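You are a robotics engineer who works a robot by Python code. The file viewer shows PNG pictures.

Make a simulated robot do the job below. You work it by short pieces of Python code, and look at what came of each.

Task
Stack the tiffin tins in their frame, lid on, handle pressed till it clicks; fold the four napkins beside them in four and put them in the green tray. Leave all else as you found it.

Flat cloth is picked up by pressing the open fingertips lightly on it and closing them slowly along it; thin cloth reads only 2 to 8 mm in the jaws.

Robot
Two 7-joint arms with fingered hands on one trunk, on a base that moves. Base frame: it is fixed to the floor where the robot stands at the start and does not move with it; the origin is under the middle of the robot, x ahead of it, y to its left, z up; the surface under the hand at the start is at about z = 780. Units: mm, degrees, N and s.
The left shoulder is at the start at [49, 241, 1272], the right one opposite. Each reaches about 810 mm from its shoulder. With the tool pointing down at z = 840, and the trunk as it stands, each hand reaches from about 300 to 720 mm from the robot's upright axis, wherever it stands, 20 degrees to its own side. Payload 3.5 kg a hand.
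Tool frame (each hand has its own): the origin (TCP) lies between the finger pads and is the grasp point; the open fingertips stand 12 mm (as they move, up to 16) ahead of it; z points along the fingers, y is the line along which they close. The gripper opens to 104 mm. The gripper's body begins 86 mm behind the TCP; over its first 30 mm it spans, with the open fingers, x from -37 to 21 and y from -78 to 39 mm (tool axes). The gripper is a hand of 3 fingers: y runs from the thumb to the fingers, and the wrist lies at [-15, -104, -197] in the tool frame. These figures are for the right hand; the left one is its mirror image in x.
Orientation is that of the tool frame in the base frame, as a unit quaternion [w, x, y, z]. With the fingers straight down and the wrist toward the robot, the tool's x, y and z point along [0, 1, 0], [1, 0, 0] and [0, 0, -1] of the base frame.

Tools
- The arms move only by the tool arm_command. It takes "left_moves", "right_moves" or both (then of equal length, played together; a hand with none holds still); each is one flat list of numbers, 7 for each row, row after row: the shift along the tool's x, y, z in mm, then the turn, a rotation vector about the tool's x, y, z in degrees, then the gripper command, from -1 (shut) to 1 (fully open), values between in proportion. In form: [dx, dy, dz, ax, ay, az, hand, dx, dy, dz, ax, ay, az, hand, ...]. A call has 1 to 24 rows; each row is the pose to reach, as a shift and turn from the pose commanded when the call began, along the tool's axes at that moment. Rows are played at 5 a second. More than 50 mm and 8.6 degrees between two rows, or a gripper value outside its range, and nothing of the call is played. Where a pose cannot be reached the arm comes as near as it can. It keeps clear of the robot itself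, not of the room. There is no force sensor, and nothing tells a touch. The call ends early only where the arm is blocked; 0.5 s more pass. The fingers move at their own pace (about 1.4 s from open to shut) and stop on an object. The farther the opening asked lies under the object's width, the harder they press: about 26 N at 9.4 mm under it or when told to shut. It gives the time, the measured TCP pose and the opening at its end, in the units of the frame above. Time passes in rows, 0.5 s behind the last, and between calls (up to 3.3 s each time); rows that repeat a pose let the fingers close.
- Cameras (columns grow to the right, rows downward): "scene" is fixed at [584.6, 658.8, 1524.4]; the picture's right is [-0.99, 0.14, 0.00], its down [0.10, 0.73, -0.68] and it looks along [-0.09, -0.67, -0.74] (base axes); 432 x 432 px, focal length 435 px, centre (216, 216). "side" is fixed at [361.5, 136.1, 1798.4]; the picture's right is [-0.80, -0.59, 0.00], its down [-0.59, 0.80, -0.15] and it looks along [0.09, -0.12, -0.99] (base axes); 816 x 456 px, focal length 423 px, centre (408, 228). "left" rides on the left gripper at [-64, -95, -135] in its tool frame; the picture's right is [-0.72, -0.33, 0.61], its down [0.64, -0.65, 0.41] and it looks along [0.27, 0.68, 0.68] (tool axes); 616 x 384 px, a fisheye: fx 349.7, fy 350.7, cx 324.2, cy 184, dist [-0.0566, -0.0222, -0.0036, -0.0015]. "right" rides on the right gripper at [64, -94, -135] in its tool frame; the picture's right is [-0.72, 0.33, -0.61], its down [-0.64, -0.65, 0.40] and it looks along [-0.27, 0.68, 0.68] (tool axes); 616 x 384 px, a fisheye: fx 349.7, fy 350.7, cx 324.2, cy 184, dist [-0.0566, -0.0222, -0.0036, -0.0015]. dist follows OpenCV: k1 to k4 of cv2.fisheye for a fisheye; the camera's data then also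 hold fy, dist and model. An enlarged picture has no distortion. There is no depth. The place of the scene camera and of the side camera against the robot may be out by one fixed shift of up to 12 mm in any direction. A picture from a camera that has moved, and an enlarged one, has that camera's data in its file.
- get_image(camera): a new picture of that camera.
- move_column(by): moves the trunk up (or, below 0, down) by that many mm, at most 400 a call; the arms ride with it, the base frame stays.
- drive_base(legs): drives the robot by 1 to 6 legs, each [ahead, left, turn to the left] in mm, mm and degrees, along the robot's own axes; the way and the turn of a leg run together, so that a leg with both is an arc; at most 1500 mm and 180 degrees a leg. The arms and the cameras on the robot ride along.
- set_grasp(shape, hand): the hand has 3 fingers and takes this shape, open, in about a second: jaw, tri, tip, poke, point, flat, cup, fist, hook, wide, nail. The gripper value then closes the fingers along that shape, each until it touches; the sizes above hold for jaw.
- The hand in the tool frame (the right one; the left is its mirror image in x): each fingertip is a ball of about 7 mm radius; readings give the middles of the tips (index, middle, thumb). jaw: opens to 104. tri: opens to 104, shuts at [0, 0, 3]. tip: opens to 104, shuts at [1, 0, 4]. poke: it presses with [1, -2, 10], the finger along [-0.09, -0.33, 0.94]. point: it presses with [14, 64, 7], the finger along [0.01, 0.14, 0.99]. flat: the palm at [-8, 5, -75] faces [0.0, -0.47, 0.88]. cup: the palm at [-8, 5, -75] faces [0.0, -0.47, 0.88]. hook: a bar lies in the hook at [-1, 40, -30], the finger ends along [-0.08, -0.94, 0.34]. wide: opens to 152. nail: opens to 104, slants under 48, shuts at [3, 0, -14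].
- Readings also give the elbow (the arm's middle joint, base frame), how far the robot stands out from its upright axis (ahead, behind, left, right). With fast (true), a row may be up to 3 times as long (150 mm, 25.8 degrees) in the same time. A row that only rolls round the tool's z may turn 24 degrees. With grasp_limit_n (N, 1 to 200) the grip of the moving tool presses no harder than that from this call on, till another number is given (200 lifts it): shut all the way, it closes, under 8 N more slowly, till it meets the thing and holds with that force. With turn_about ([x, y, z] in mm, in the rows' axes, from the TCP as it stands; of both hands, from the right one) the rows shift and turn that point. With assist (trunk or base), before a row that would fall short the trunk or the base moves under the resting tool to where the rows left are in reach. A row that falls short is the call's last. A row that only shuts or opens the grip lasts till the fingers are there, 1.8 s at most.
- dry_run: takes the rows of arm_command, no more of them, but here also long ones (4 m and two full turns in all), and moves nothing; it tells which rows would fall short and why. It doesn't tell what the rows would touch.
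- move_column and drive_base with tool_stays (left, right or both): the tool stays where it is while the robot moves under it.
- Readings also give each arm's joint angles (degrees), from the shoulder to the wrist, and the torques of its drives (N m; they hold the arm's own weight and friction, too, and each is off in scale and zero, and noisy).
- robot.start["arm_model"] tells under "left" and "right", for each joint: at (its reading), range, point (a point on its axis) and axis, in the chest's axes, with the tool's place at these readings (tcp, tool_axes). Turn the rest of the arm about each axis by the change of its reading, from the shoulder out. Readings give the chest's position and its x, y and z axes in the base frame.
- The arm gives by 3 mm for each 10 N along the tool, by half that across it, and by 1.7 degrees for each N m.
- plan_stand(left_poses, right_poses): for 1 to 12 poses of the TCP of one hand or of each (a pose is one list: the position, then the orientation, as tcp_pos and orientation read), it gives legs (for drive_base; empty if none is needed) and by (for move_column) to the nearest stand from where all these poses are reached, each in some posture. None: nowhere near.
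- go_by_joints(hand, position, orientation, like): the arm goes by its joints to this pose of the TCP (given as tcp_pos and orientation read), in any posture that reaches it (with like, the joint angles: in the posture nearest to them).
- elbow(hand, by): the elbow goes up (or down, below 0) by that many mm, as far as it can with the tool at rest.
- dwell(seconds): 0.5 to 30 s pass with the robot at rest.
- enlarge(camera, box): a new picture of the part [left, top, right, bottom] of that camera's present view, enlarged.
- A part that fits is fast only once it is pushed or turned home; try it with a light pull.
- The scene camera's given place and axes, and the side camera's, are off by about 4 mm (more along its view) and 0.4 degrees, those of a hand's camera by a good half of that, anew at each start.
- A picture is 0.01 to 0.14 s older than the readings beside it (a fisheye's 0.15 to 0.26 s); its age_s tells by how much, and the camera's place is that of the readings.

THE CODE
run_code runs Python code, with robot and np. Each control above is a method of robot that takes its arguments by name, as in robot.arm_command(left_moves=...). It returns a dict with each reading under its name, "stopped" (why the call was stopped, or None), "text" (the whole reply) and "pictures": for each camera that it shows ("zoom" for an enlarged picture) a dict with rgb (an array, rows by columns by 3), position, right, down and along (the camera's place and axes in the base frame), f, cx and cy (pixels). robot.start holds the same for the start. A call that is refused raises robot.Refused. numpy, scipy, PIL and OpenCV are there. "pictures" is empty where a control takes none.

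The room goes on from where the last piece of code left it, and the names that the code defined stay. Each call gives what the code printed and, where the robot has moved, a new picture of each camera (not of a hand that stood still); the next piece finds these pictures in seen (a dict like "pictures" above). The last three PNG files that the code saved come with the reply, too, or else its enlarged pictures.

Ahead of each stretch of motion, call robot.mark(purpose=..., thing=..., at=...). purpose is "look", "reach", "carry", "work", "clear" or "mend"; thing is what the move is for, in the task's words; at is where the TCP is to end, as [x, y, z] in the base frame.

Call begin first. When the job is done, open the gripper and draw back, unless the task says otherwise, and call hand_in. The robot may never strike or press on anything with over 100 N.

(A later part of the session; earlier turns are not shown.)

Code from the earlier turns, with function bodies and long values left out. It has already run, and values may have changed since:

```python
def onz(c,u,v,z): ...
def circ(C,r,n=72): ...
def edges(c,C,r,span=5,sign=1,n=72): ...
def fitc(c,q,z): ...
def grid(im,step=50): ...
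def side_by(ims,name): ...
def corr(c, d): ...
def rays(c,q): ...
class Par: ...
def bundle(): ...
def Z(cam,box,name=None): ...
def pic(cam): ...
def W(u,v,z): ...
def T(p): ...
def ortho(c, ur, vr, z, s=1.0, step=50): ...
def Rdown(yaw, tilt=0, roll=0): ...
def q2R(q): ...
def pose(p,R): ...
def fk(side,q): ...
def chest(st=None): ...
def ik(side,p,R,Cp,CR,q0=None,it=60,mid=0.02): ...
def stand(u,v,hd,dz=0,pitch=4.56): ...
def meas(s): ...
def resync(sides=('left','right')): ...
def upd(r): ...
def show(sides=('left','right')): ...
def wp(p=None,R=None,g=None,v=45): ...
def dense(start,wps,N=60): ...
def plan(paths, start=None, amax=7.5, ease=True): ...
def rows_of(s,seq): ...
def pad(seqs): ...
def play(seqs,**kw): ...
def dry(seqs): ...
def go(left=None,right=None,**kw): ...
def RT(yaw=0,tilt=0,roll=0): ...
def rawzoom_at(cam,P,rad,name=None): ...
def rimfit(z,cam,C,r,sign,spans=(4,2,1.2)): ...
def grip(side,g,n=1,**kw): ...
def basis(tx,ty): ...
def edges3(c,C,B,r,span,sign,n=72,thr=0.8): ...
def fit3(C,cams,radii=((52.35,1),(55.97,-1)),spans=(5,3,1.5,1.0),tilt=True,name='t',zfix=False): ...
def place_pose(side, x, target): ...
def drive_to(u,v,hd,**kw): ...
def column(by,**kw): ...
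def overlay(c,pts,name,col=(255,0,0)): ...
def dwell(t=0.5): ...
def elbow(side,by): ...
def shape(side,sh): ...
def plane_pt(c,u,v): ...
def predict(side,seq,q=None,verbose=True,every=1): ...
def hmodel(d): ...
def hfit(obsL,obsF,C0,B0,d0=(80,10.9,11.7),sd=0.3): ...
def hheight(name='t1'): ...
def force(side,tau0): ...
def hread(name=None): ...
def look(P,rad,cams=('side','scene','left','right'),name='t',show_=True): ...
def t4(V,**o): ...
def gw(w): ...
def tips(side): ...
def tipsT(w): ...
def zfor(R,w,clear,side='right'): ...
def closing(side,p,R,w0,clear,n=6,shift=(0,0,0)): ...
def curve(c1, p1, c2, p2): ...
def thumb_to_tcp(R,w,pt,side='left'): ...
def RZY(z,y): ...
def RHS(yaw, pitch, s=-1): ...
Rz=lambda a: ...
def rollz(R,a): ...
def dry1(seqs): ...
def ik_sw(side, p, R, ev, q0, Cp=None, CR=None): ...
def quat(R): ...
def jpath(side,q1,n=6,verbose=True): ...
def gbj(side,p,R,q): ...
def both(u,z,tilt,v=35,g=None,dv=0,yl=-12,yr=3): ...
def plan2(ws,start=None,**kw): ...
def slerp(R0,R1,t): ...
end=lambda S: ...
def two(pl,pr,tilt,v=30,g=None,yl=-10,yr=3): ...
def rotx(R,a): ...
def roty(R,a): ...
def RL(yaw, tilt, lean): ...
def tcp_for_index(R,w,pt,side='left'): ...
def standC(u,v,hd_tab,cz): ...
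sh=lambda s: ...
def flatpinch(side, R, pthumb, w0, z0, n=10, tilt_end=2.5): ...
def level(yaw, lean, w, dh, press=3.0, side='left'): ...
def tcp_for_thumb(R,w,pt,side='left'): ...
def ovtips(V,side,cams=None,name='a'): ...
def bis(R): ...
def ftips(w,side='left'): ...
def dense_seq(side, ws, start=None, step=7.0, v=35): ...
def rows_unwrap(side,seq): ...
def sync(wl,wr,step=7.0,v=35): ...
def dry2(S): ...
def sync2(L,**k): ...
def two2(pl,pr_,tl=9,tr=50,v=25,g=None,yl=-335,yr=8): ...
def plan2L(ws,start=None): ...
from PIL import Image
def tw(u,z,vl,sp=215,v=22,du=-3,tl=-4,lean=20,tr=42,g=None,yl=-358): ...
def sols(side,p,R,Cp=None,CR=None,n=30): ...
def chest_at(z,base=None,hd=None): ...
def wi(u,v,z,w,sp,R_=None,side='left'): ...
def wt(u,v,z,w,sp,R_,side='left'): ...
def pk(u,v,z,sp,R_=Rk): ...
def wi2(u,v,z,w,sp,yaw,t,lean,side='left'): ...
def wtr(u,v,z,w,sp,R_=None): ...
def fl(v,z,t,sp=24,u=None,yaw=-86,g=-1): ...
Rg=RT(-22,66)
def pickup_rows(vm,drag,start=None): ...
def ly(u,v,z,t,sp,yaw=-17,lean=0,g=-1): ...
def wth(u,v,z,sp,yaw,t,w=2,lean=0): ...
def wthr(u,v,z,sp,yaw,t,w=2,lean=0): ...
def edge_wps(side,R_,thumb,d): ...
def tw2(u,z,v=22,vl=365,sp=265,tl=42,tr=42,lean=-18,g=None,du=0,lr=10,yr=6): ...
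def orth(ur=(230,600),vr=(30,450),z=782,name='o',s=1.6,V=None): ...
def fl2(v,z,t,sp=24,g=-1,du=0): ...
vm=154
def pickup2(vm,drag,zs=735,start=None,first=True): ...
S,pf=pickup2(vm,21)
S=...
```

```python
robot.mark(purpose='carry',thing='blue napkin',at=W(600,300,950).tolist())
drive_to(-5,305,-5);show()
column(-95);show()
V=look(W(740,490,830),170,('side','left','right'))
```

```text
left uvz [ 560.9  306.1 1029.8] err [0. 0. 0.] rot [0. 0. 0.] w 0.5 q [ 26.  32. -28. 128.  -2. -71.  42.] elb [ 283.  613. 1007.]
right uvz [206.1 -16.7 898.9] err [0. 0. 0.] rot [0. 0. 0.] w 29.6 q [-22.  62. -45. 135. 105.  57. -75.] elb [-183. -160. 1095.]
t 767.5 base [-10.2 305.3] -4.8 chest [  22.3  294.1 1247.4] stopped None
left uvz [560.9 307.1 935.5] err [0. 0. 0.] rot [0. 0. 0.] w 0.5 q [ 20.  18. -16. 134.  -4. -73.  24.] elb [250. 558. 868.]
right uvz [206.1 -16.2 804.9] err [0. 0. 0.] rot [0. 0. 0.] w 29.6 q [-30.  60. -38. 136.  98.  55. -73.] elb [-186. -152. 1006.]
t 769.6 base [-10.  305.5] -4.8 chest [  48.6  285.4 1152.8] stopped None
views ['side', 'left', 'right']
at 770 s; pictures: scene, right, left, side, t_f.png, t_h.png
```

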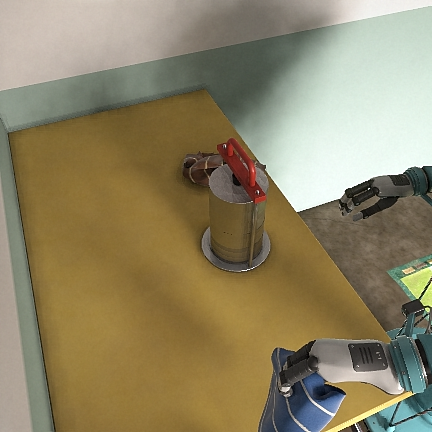

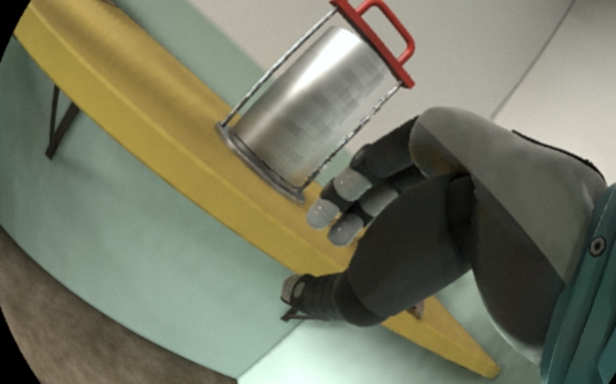

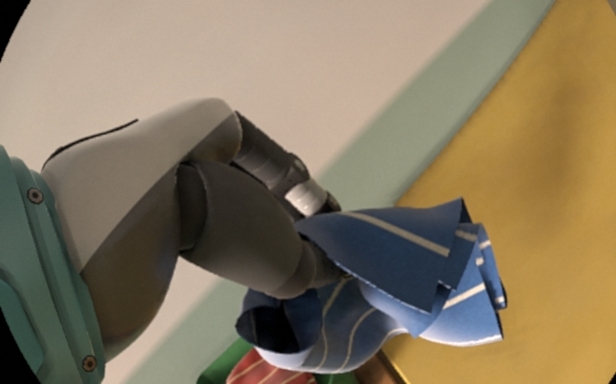

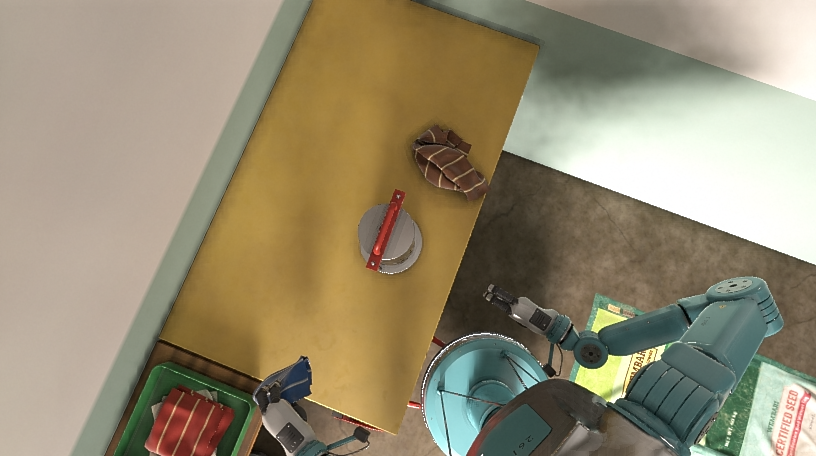

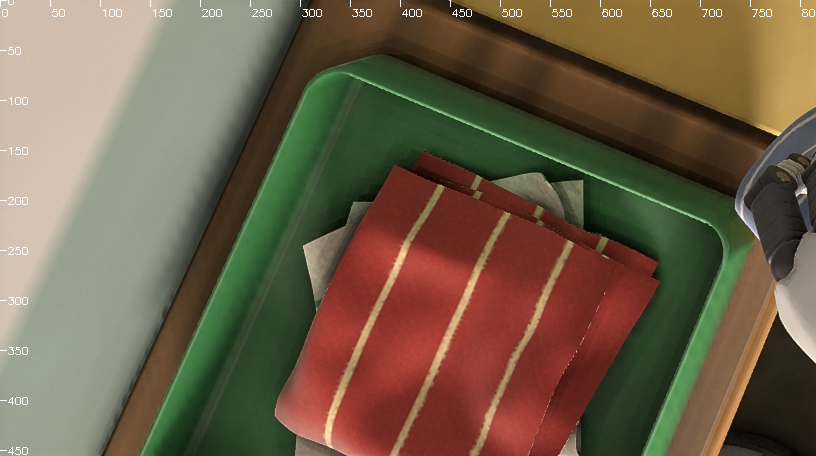

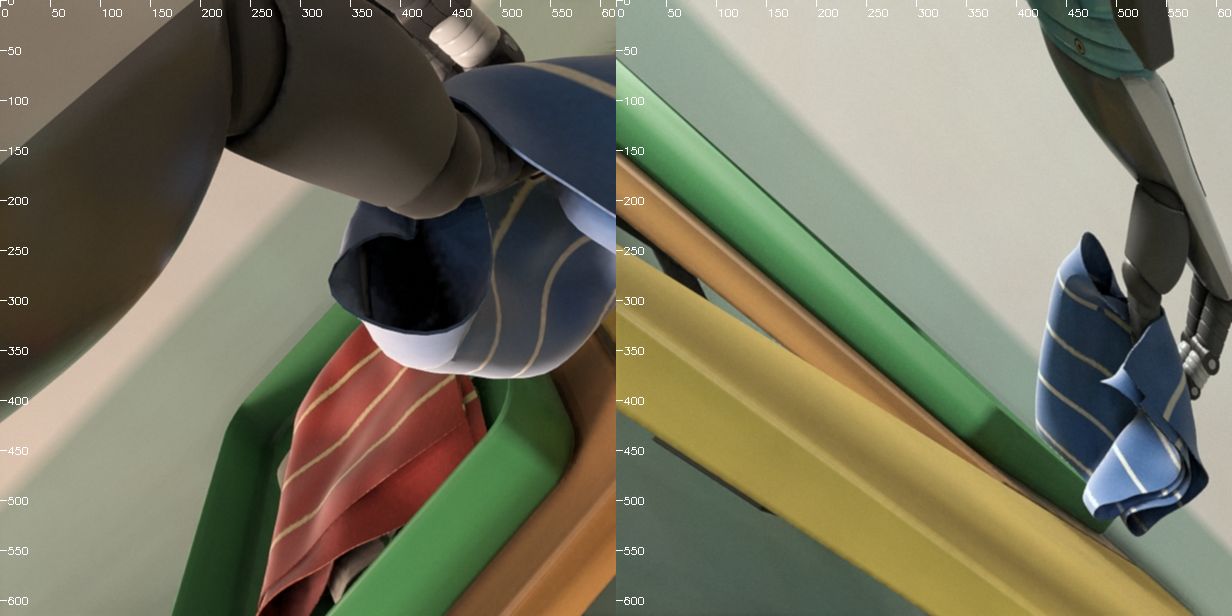

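```python
curve(V['left'],[(330,388),(360,364)],V['side'],[(441,187),(400,255),(345,370),(329,420),(330,446)])
curve(V['left'],[(330,430),(370,395),(400,372)],V['side'],[(507,214),(470,295),(425,395),(395,455)])
curve(V['left'],[(340,485),(390,425),(430,385)],V['side'],[(570,241),(530,325),(500,395),(476,455)])
print(T(onz(V['side'],396,166,815)),T(onz(V['side'],276,410,815)),T(onz(V['side'],659,282,810)))
pile=822
S=plan({'left':[ly(680,425,968,24,40),ly(790,490,962,17,35),ly(822,497,pile+122,16,20)]})
o=predict('left',S['left'],every=3);dry2(S)
```

```text
(330, 388) [786.2 523.5 815.6] 0.3
(360, 364) [787.3 500.3 810.9] 0.1
(330, 430) [742.  518.4 818.1] 0.3
(370, 395) [743.  488.6 813.7] 0.2
(400, 372) [744.5 468.3 808.4] 0.0
(340, 485) [708.9 517.5 808.8] 0.2
(390, 425) [708.4 476.5 811. ] 0.0
(430, 385) [707.5 446.3 809.8] 0.0
[805.6 427.3 815. ] [811.2 557.9 815. ] [655.1 432.4 810. ]
l 0 [575. 325. 943.] e 0.0 mg 11 elb [262. 566. 875.] wr [ 401.  405. 1058.] frame 326 [ 21.  20. -13. 133.   0. -74.  24.]
l 3 [655. 406. 967.] e 0.0 mg 25 elb [318. 598. 916.] wr [ 488.  473. 1099.] frame 431 [ 32.  29.  -1. 119.  19. -76.  17.]
l 6 [742. 468. 966.] e 0.0 mg 43 elb [367. 605. 963.] wr [ 588.  530. 1117.] frame 521 [ 46.  34.  -0.  93.  31. -72.   5.]
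l 9 [814. 496. 950.] e 0.0 mg 52 elb [ 409.  581. 1012.] wr [ 670.  556. 1110.] frame 559 [ 61.  33.  -4.  63.  34. -63.  -9.]
l 10 [822. 497. 944.] e 0.0 mg 54 elb [ 413.  576. 1018.] wr [ 678.  557. 1105.] frame 557 [ 63.  32.  -5.  59.  34. -61. -11.]
11 every row is in reach
at 770 s; pictures: scene, side
```

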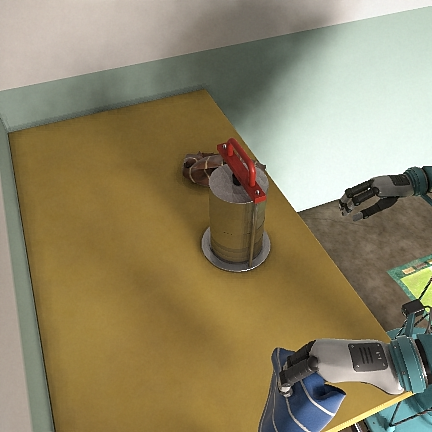

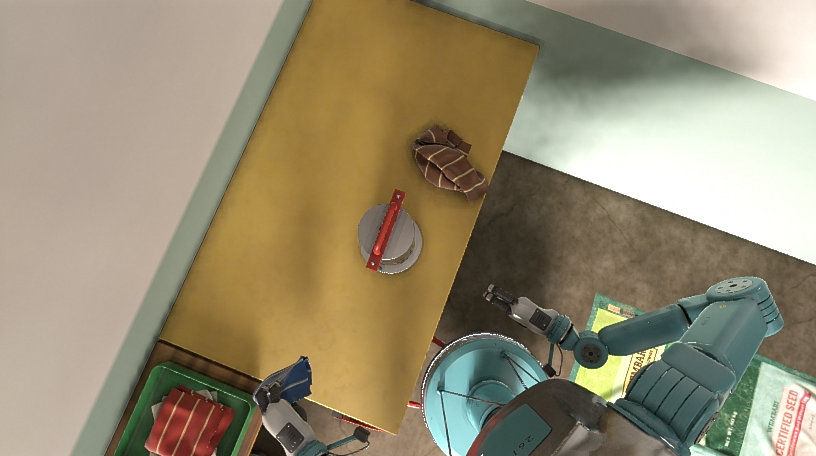

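```python
robot.mark(purpose='carry',thing='blue napkin',at=W(722,497,836).tolist())
S=plan({'left':[ly(680,425,968,24,40),ly(790,490,962,17,35,yaw=-14),ly(824,497,942,16,20,yaw=-13)]})
if dry2(S):
    play(S);show(('left',))
    V=look(W(790,490,860),150,('side','left','right'))
```

```text
11 every row is in reach
left uvz [824.8 497.5 941.9] err [ 0.8  0.5 -0.1] rot [ 0.  -0.4  0. ] w 0.0 q [ 62.  32.  -6.  61.  30. -60.  -4.] elb [ 412.  575. 1014.]
t 773.7 base [-10.  305.5] -4.8 chest [  49.1  285.2 1152.7] stopped None
views ['side', 'left']
at 774 s; pictures: scene, left, side, t_f.png, t_h.png
```

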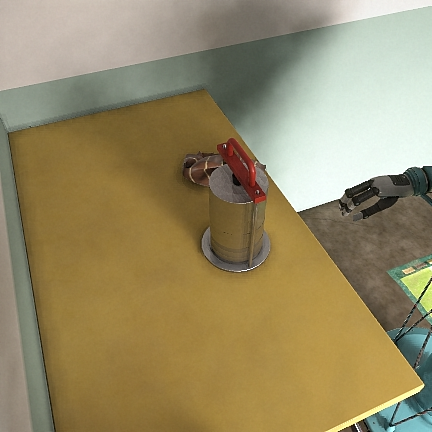

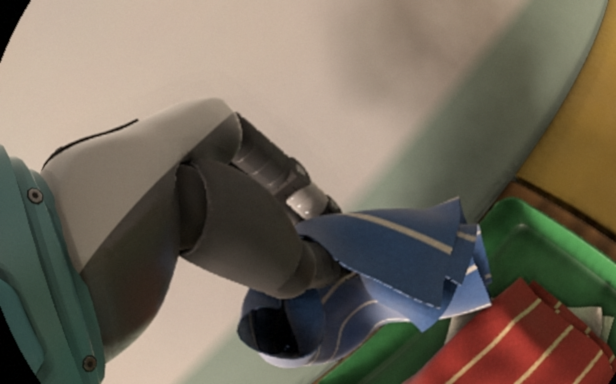

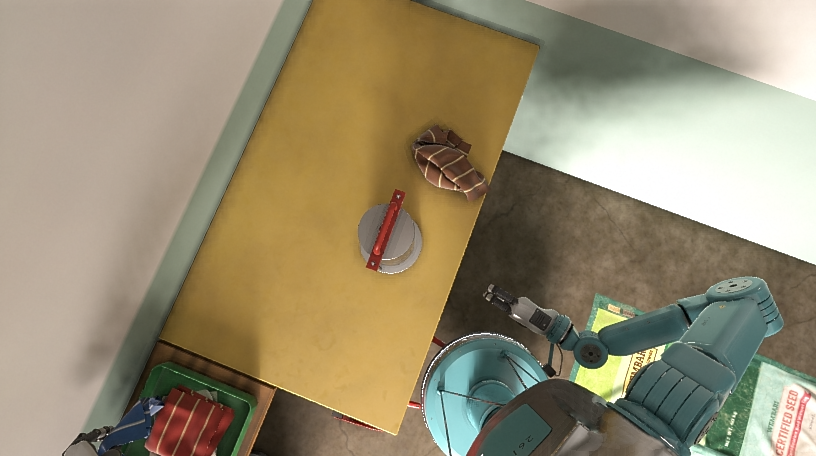

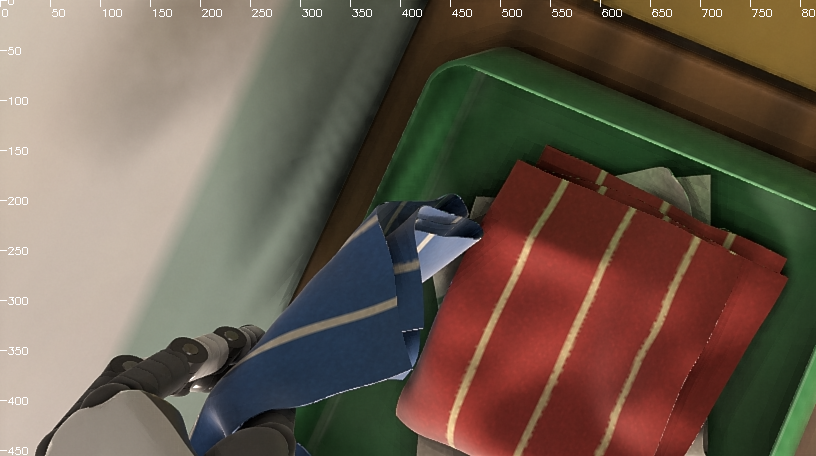

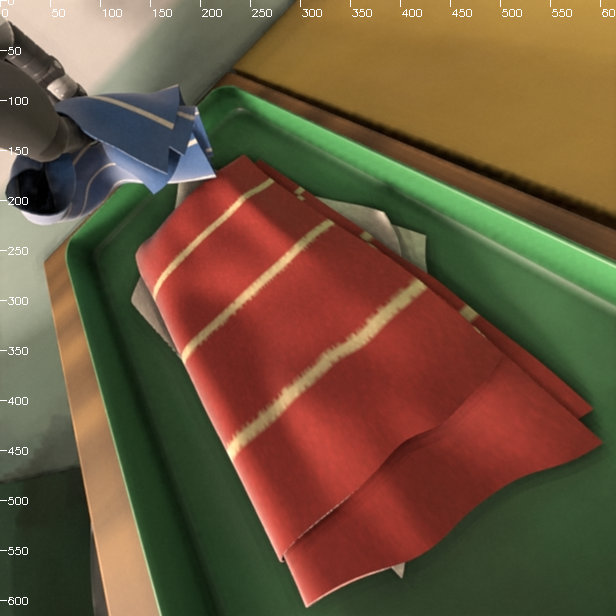

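```python
c_,e=t4(V,side=(482,235),left=(215,176));print(c_,e)
print(t4(V,side=(378,205),left=(179,86)))
print(t4(V,side=(519,160),left=(245,155)),t4(V,side=(787,277),left=(602,441)))
```

```text
[804.3 463.6 822.7] [0.2 0.2]
(array([820.8, 432.9, 904.5]), array([0.1, 0.1]))
(array([811. , 432.4, 801.4]), array([0.7, 0.7])) (array([660.6, 440.3, 789.6]), array([0.6, 0.6]))
at 774 s; pictures: none, as the robot has not moved
```

```python
S=plan({'left':[ly(820,498,916,16,14,yaw=-13),ly(794,499,886,18,16,yaw=-13),ly(760,500,860,21,16,yaw=-13),ly(724,500,838,24,12,yaw=-13)]})
o=predict('left',S['left'],every=4)
if dry2(S):
    play(S);show(('left',));print(tips('left').round(1))
    V=look(W(745,495,825),150,('side','left'))
```

```text
l 0 [824. 497. 934.] e 0.0 mg 55 elb [ 411.  575. 1011.] wr [ 676.  547. 1095.] frame 552 [ 62.  32.  -6.  60.  30. -60.  -5.]
l 4 [794. 499. 886.] e 0.0 mg 55 elb [375. 592. 966.] wr [ 641.  550. 1042.] frame 555 [ 48.  32.  -3.  71.  30. -56.  -1.]
l 8 [749. 500. 853.] e 0.0 mg 55 elb [322. 613. 924.] wr [586. 553. 996.] frame 546 [ 32.  32.   2.  86.  27. -51.   3.]
l 11 [724. 500. 838.] e 0.0 mg 52 elb [293. 620. 908.] wr [556. 554. 976.] frame 539 [ 25.  31.   5.  92.  25. -48.   5.]
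12 every row is in reach
left uvz [724.6 500.6 837.6] err [ 0.6  0.6 -0.4] rot [0.  0.2 0.2] w 0.0 q [ 25.  31.   4.  92.  25. -48.   6.] elb [293. 621. 909.]
t 776.8 base [-10.  305.5] -4.8 chest [  49.1  285.3 1152.7] stopped None
[[730.5 494.  835.4]
 [734.3 510.1 836.7]
 [717.1 501.5 832.3]]
views ['side', 'left']
at 777 s; pictures: scene, left, side, t_f.png, t_h.png
```

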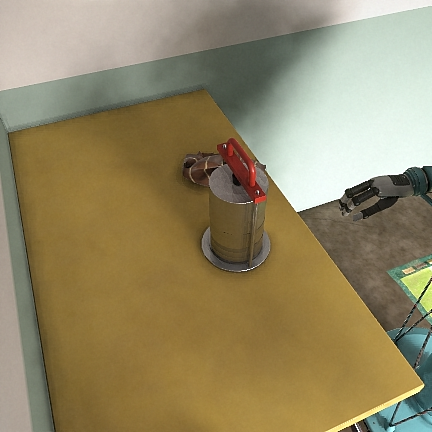

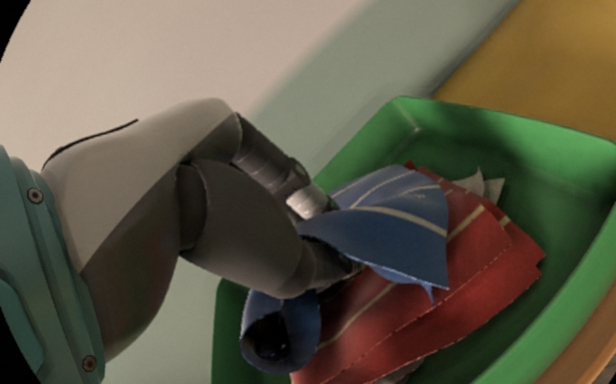

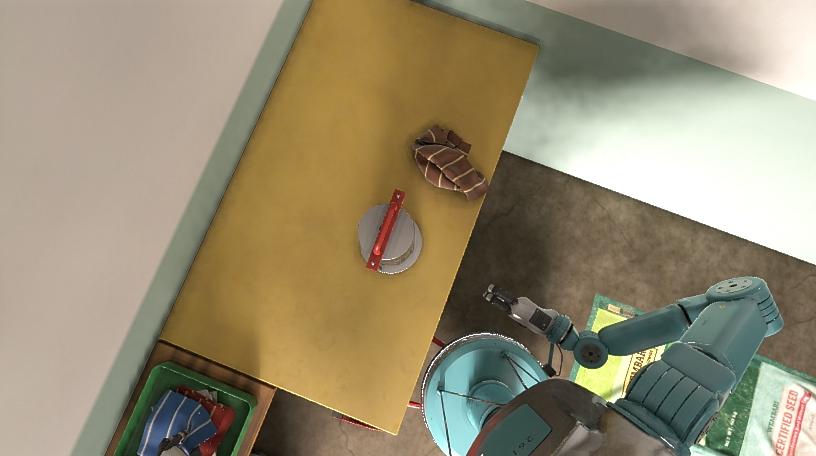

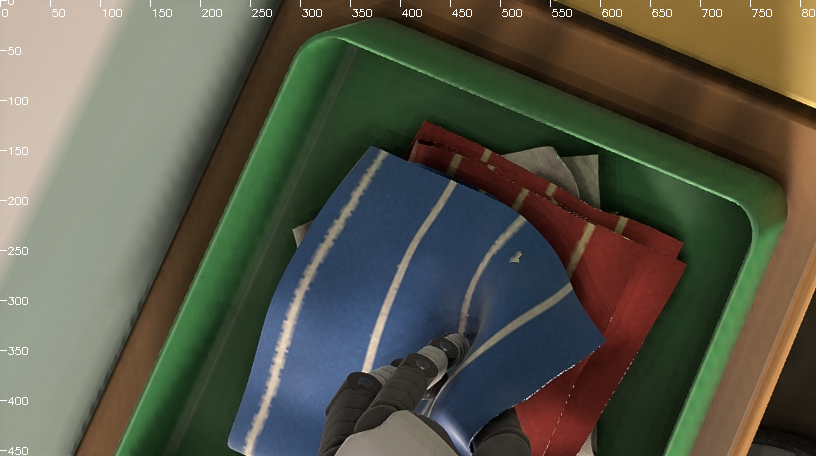

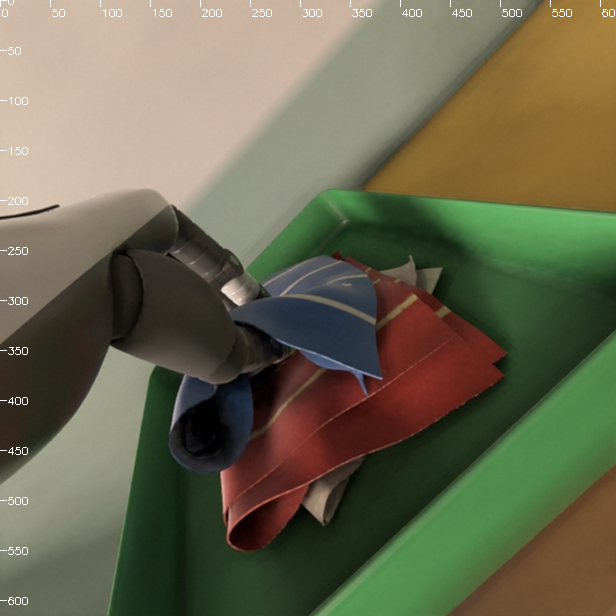

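```python
robot.mark(purpose='clear',thing='blue napkin',at=W(725,500,850).tolist())
Rq=RL(-13,24,0)
S=plan({'left':[wt(714,501.5,829,24,8,Rq),wt(698,502,825,66,9,Rq)]})
if dry2(S):
    play(S);show(('left',));print(tips('left').round(1))
    V=look(W(725,505,825),140,('side','left'))
```

```text
5 every row is in reach
left uvz [733.8 494.6 844.5] err [0.4 0.8 0.1] rot [-0.1 -0.3  0.3] w 42.8 q [ 28.  31.   3.  90.  25. -48.   6.] elb [303. 615. 912.]
t 778.3 base [-10.  305.5] -4.8 chest [  49.1  285.2 1152.7] stopped None
[[763.4 482.5 853.8]
 [765.5 498.3 854.3]
 [706.2 501.1 828.5]]
views ['side', 'left']
at 779 s; pictures: scene, left, side, t_f.png, t_h.png
```

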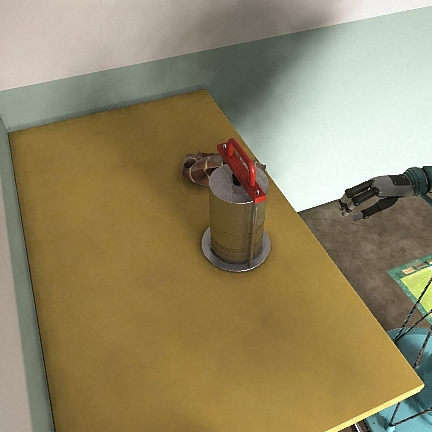

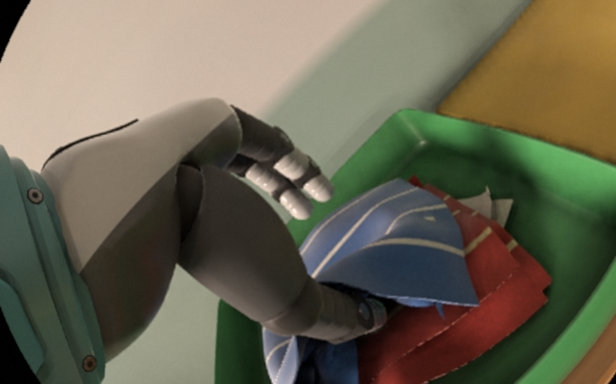

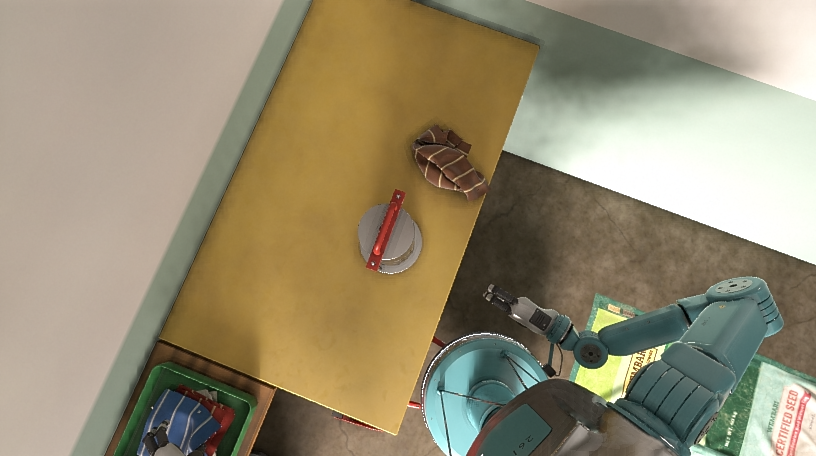

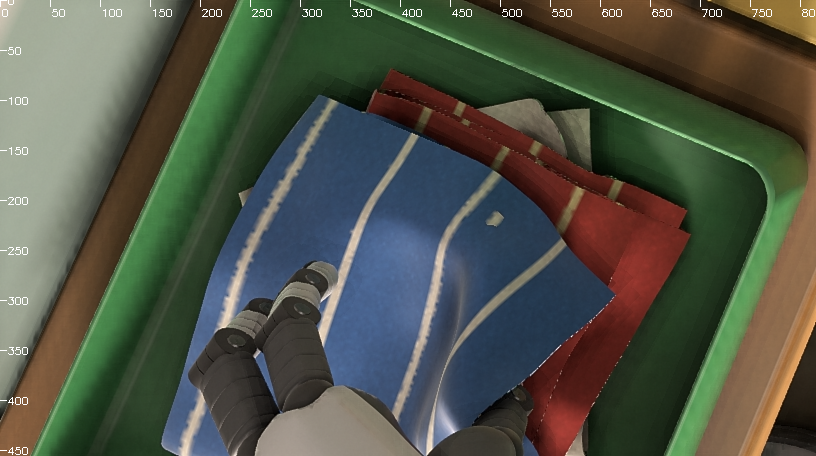

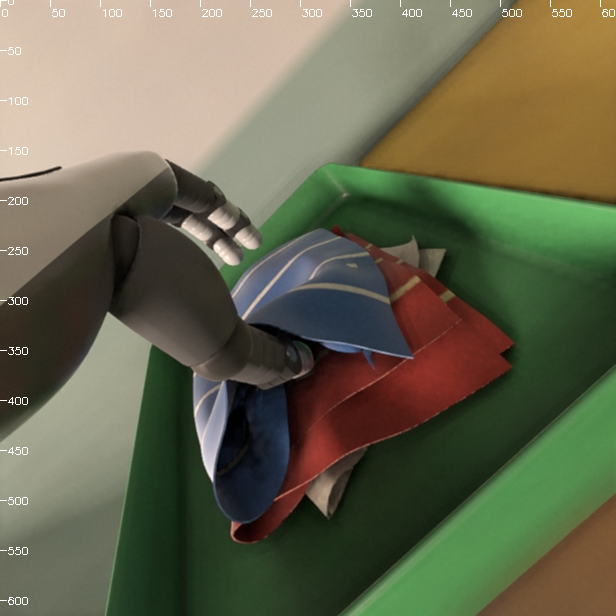

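```python
robot.mark(purpose='clear',thing='blue napkin',at=W(700,560,900).tolist())
S=plan({'left':[wt(688,512,824,75,9,Rq),wt(679,540,822,75,10,Rq),wt(670,566,825,75,12,Rq),wt(660,572,860,70,20,Rq),wp(W(680,545,925),RL(-13,26,0),gw(60),30)]})
o=predict('left',S['left'],every=4)
if dry2(S):
    play(S);show(('left',));print(tips('left').round(1))
    V=look(W(735,505,820),150,('side','left'))
```

```text
l 0 [730. 498. 845.] e 0.0 mg 53 elb [300. 620. 912.] wr [562. 552. 983.] frame 539 [ 27.  32.   4.  91.  26. -49.   6.]
l 4 [717. 536. 843.] e 0.0 mg 51 elb [283. 647. 917.] wr [549. 590. 981.] frame 570 [ 21.  36.   8.  93.  32. -47.   3.]
l 8 [695. 563. 887.] e 0.0 mg 43 elb [270. 678. 931.] wr [ 527.  617. 1025.] frame 590 [ 16.  41.  14. 101.  37. -53.   5.]
l 10 [680. 545. 925.] e 0.0 mg 34 elb [270. 678. 931.] wr [ 508.  600. 1057.] frame 568 [ 16.  41.  15. 110.  34. -59.  10.]
11 every row is in reach
left uvz [679.9 545.8 924.9] err [-0.1  0.8 -0.1] rot [0.3 0.  0. ] w 61.2 q [ 16.  42.  15. 110.  34. -58.  10.] elb [270. 680. 933.]
t 781.3 base [-10.  305.5] -4.8 chest [  49.   285.2 1152.7] stopped None
[[713.5 531.6 937.4]
 [716.3 548.1 937.5]
 [648.3 553.6 905.8]]
views ['side', 'left']
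at 781 s; pictures: scene, left, side, t_f.png, t_h.png
```

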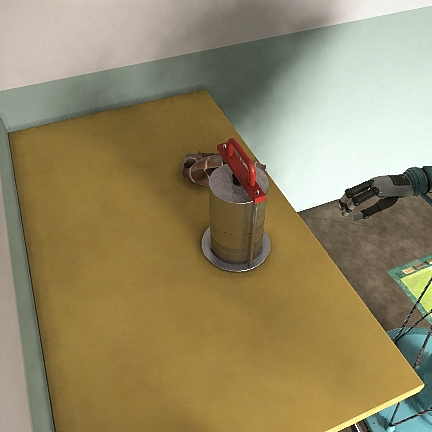

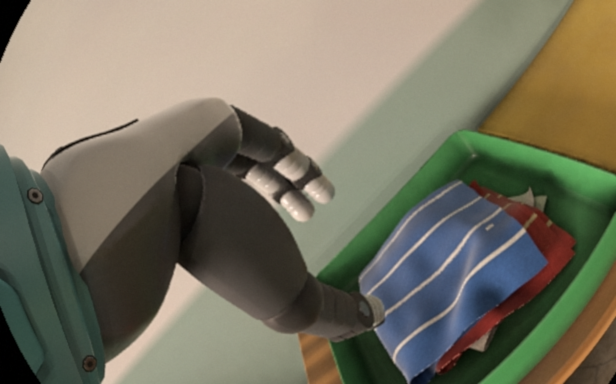

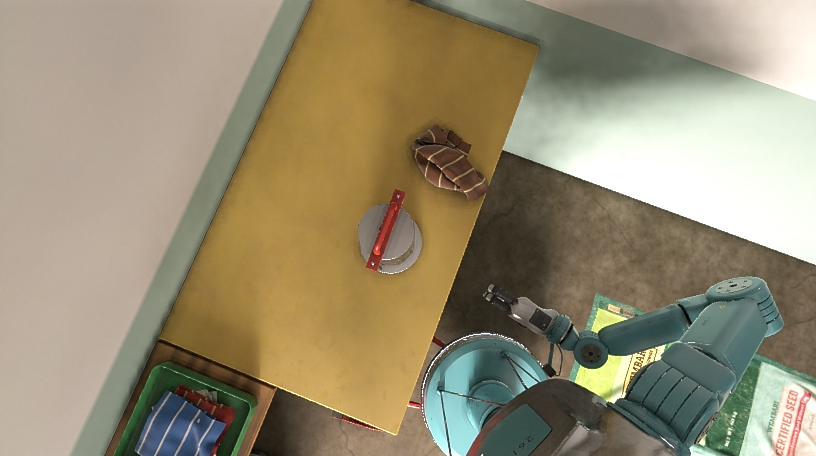

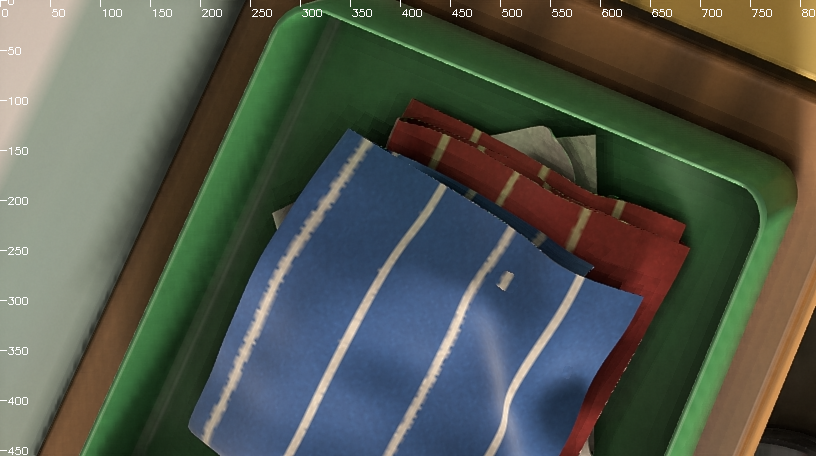

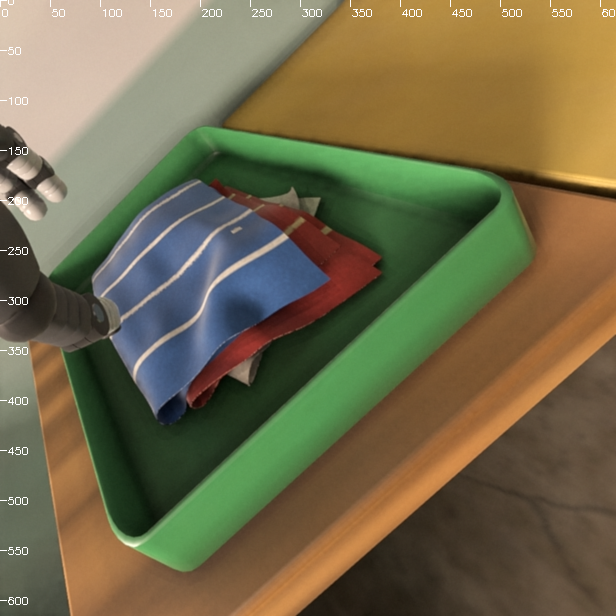

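```python
V=look(W(700,490,815),75,('side','left'))
```

```text
views ['side', 'left']
at 781 s; pictures: t_f.png, t_h.png
```

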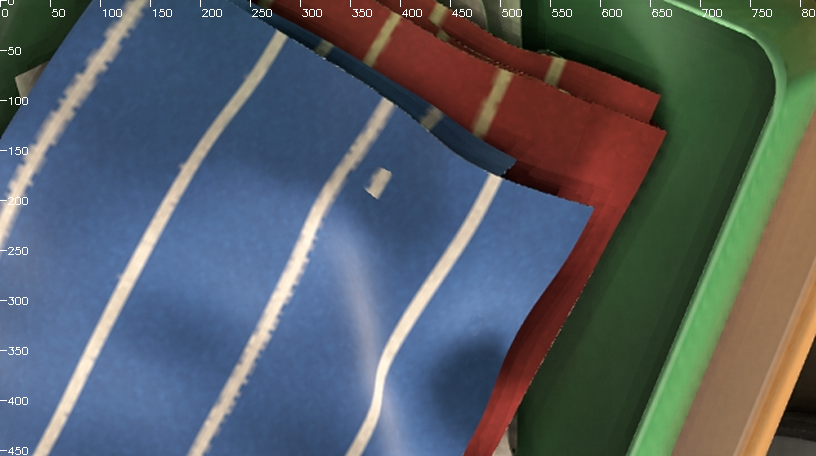

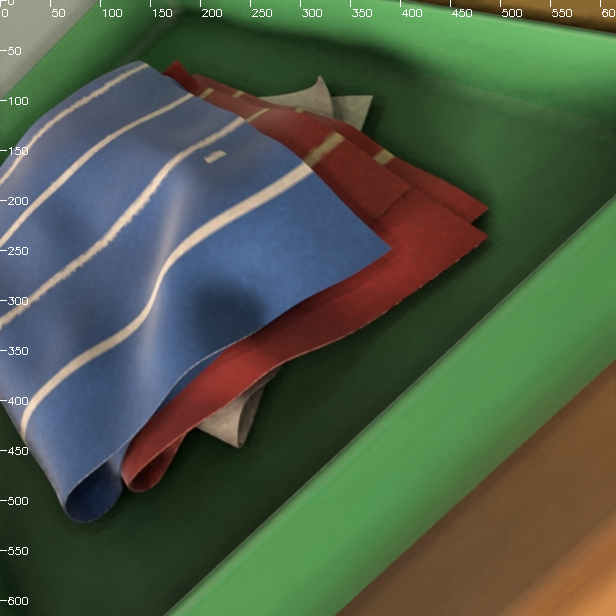

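```python
Vb=look(W(400,-270,795),125,('side','scene','right'),name='b')
im=ortho(Vb['side'],(270,540),(-390,-170),790,3.2,25);Image.fromarray(im).save('o.png')
```

```text
views ['side', 'scene', 'right']
at 781 s; pictures: b_f.png, b_h.png, o.png
```

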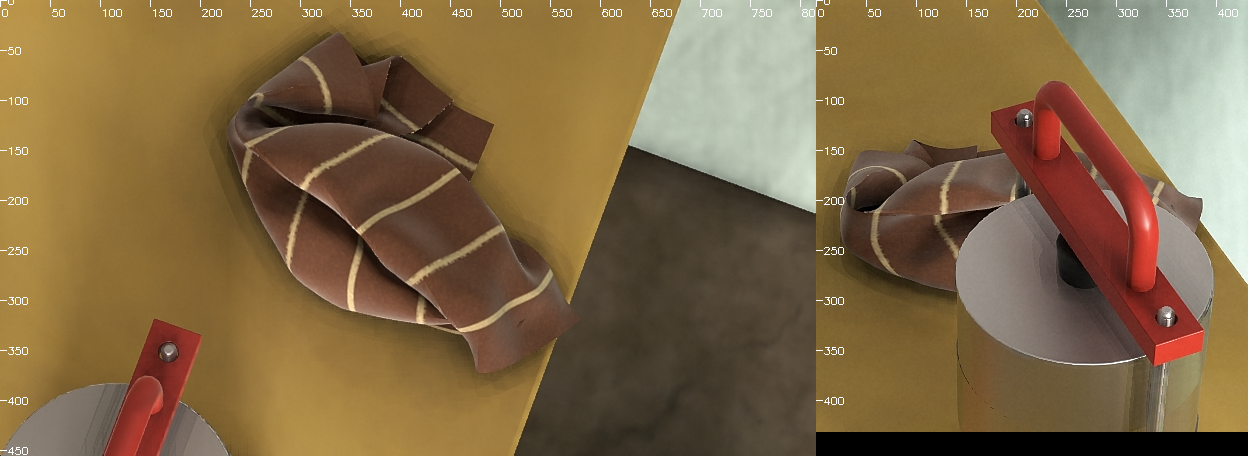

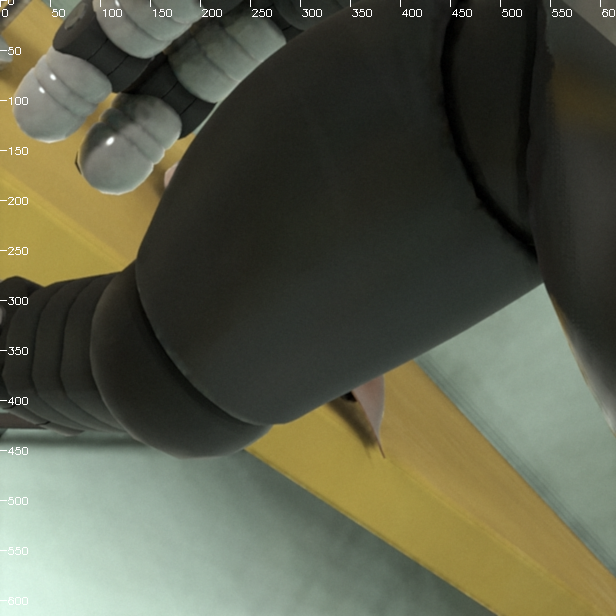

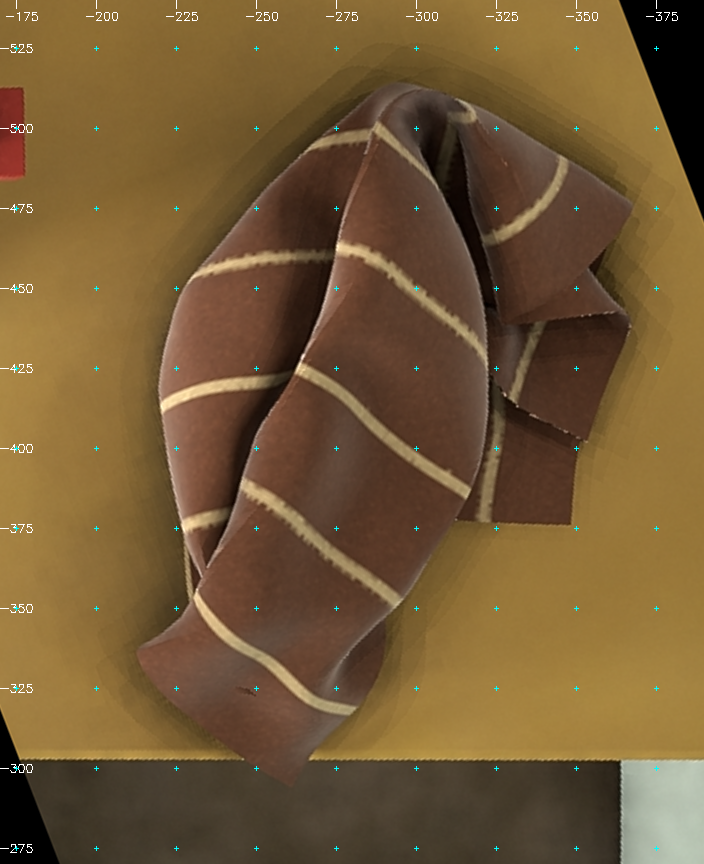

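```python
robot.mark(purpose='clear',thing='blue napkin',at=W(490,400,915).tolist())
S=plan({'left':[wp(W(590,480,935),RL(-14,36,0),gw(50),45),wp(W(490,400,915),RL(-16,52,0),gw(40),45)]})
o=predict('left',S['left'],every=3)
if dry2(S):
    play(S);show(('left',))
    V=look(W(700,500,815),100,('left',))
```

```text
l 0 [661. 532. 929.] e 0.0 mg 28 elb [254. 676. 922.] wr [ 485.  588. 1055.] frame 549 [ 13.  39.  16. 116.  32. -59.  12.]
l 3 [565. 461. 934.] e 0.0 mg 5 elb [154. 629. 873.] wr [ 370.  527. 1020.] frame 456 [ -4.  22.  15. 139.  13. -52.  15.]
l 6 [490. 400. 915.] e 0.0 mg 1 elb [ 25. 552. 878.] wr [283. 475. 954.] frame 386 [-22.  -0.   5. 143.   0. -23.   2.]
7 every row is in reach
left uvz [489.6 400.8 914.5] err [-0.4  0.8 -0.5] rot [ 0.2 -0.1  0.1] w 37.4 q [-22.   5.   3. 143. -11. -23.  16.] elb [ 32. 576. 880.]
t 783.2 base [-10.  305.5] -4.8 chest [  49.1  285.3 1152.6] stopped None
views ['left']
at 783 s; pictures: scene, left, side, t_h.png
```

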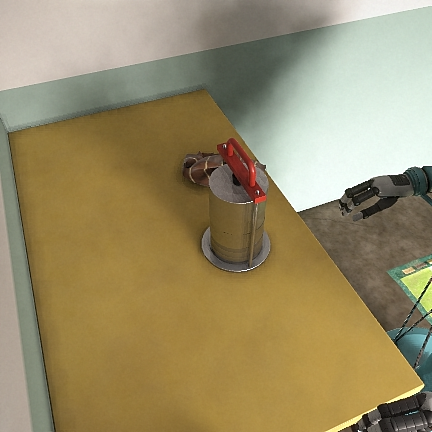

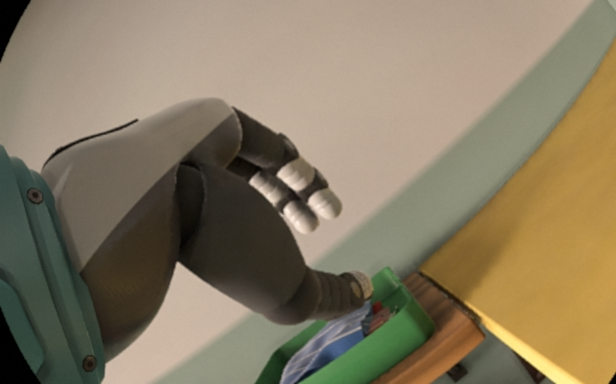

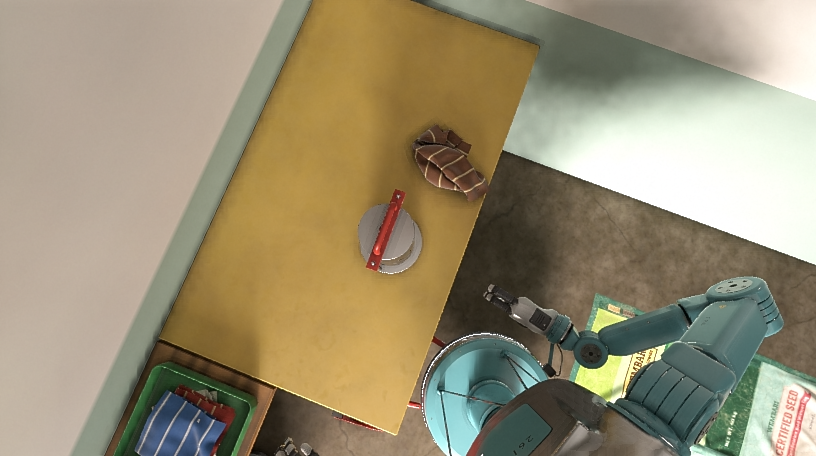

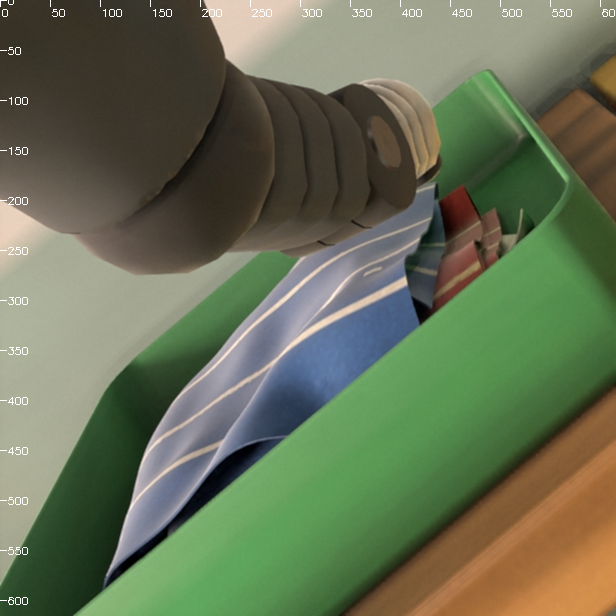

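```python
for cz in(1247,1310,1372):
    Cp,CR=chest_at(cz,(-68,232),14.2)
    for yaw,t in[(-10,56),(-20,56),(0,56)]:
        R_=RT(yaw,t);p=tcp_for_thumb(R_,0,W(294.5,-262,777.5),'right')
        q,e,mg,pts=ik('right',p,R_,Cp,CR,q0=[10,30,-50,80,90,45,-40])
        print(cz,yaw,t,'e',round(e,1),'mg',round(mg),q.round(),'elb',T(pts[3]).round(),'wr',T(pts[5]).round())
```

```text
1247 -10 56 e 0.0 mg 46 [-12.  57. -51.  72.  83.  69. -13.] elb [ -38. -251. 1065.] wr [  75. -239.  809.]
1247 -20 56 e 0.0 mg 46 [-15.  53. -44.  78.  90.  69. -24.] elb [ -51. -239. 1053.] wr [  83. -201.  809.]
1247 0 56 e 0.0 mg 44 [ -6.  59. -58.  65.  74.  71.  -1.] elb [ -23. -256. 1071.] wr [  75. -277.  809.]
1310 -10 56 e 0.0 mg 41 [  0.  42. -58.  43.  75.  71.  -0.] elb [ -15. -195. 1071.] wr [  75. -239.  809.]
1310 -20 56 e 0.0 mg 46 [ -4.  41. -50.  52.  83.  69. -12.] elb [ -28. -189. 1066.] wr [  83. -201.  809.]
1310 0 56 e 0.0 mg 26 [  6.  40. -67.  28.  68.  77.  14.] elb [   7. -183. 1064.] wr [  75. -277.  809.]
1372 -10 56 e 24.3 mg 9 [ 10.  26. -63.  11.  71.  71.  13.] elb [  21. -122. 1097.] wr [  75. -226.  843.]
1372 -20 56 e 16.4 mg 9 [ 10.  23. -54.  11.  73.  70.   7.] elb [  25. -106. 1092.] wr [  83. -194.  833.]
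1372 0 56 e 34.4 mg 9 [  9.  29. -59.  11.  58.  71.  19.] elb [  20. -137. 1103.] wr [  74. -254.  855.]
at 783 s; pictures: none, as the robot has not moved
```

```python
robot.mark(purpose='reach',thing='brown napkin',at=W(240,0,940).tolist())
column(137);show()
Vt=look(W(700,490,815),110,('left','right'),name='a')
drive_to(-70,234,14.6);show()
Vt2=look(W(700,490,815),110,('left','right'),name='b')
```

```text
left uvz [ 490.3  400.4 1050.4] err [0. 0. 0.] rot [0. 0. 0.] w 39.8 q [-20.   3.   3. 138.  -6. -26.   9.] elb [  33.  565. 1001.]
right uvz [207.1 -16.3 940.6] err [0. 0. 0.] rot [0. 0. 0.] w 29.6 q [-30.  56. -34. 134. 105.  49. -78.] elb [-211. -133. 1125.]
t 785.4 base [-10.  305.5] -4.8 chest [  14.3  298.  1289.6] stopped None
views ['left', 'right']
left uvz [ 371.3  487.9 1051.3] err [0. 0. 0.] rot [0. 0. 0.] w 39.8 q [-19.   3.   3. 138.  -6. -26.   9.] elb [-113.  494. 1001.]
right uvz [240.5   1.3 940.6] err [0. 0. 0.] rot [0. 0. 0.] w 29.6 q [-30.  56. -34. 134. 105.  49. -78.] elb [-115. -247. 1126.]
t 787.1 base [-72.5 235.9] 14.4 chest [ -44.7  234.5 1289.7] stopped None
views ['left', 'right']
at 787 s; pictures: scene, right, left, side, a_h.png, b_h.png
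```

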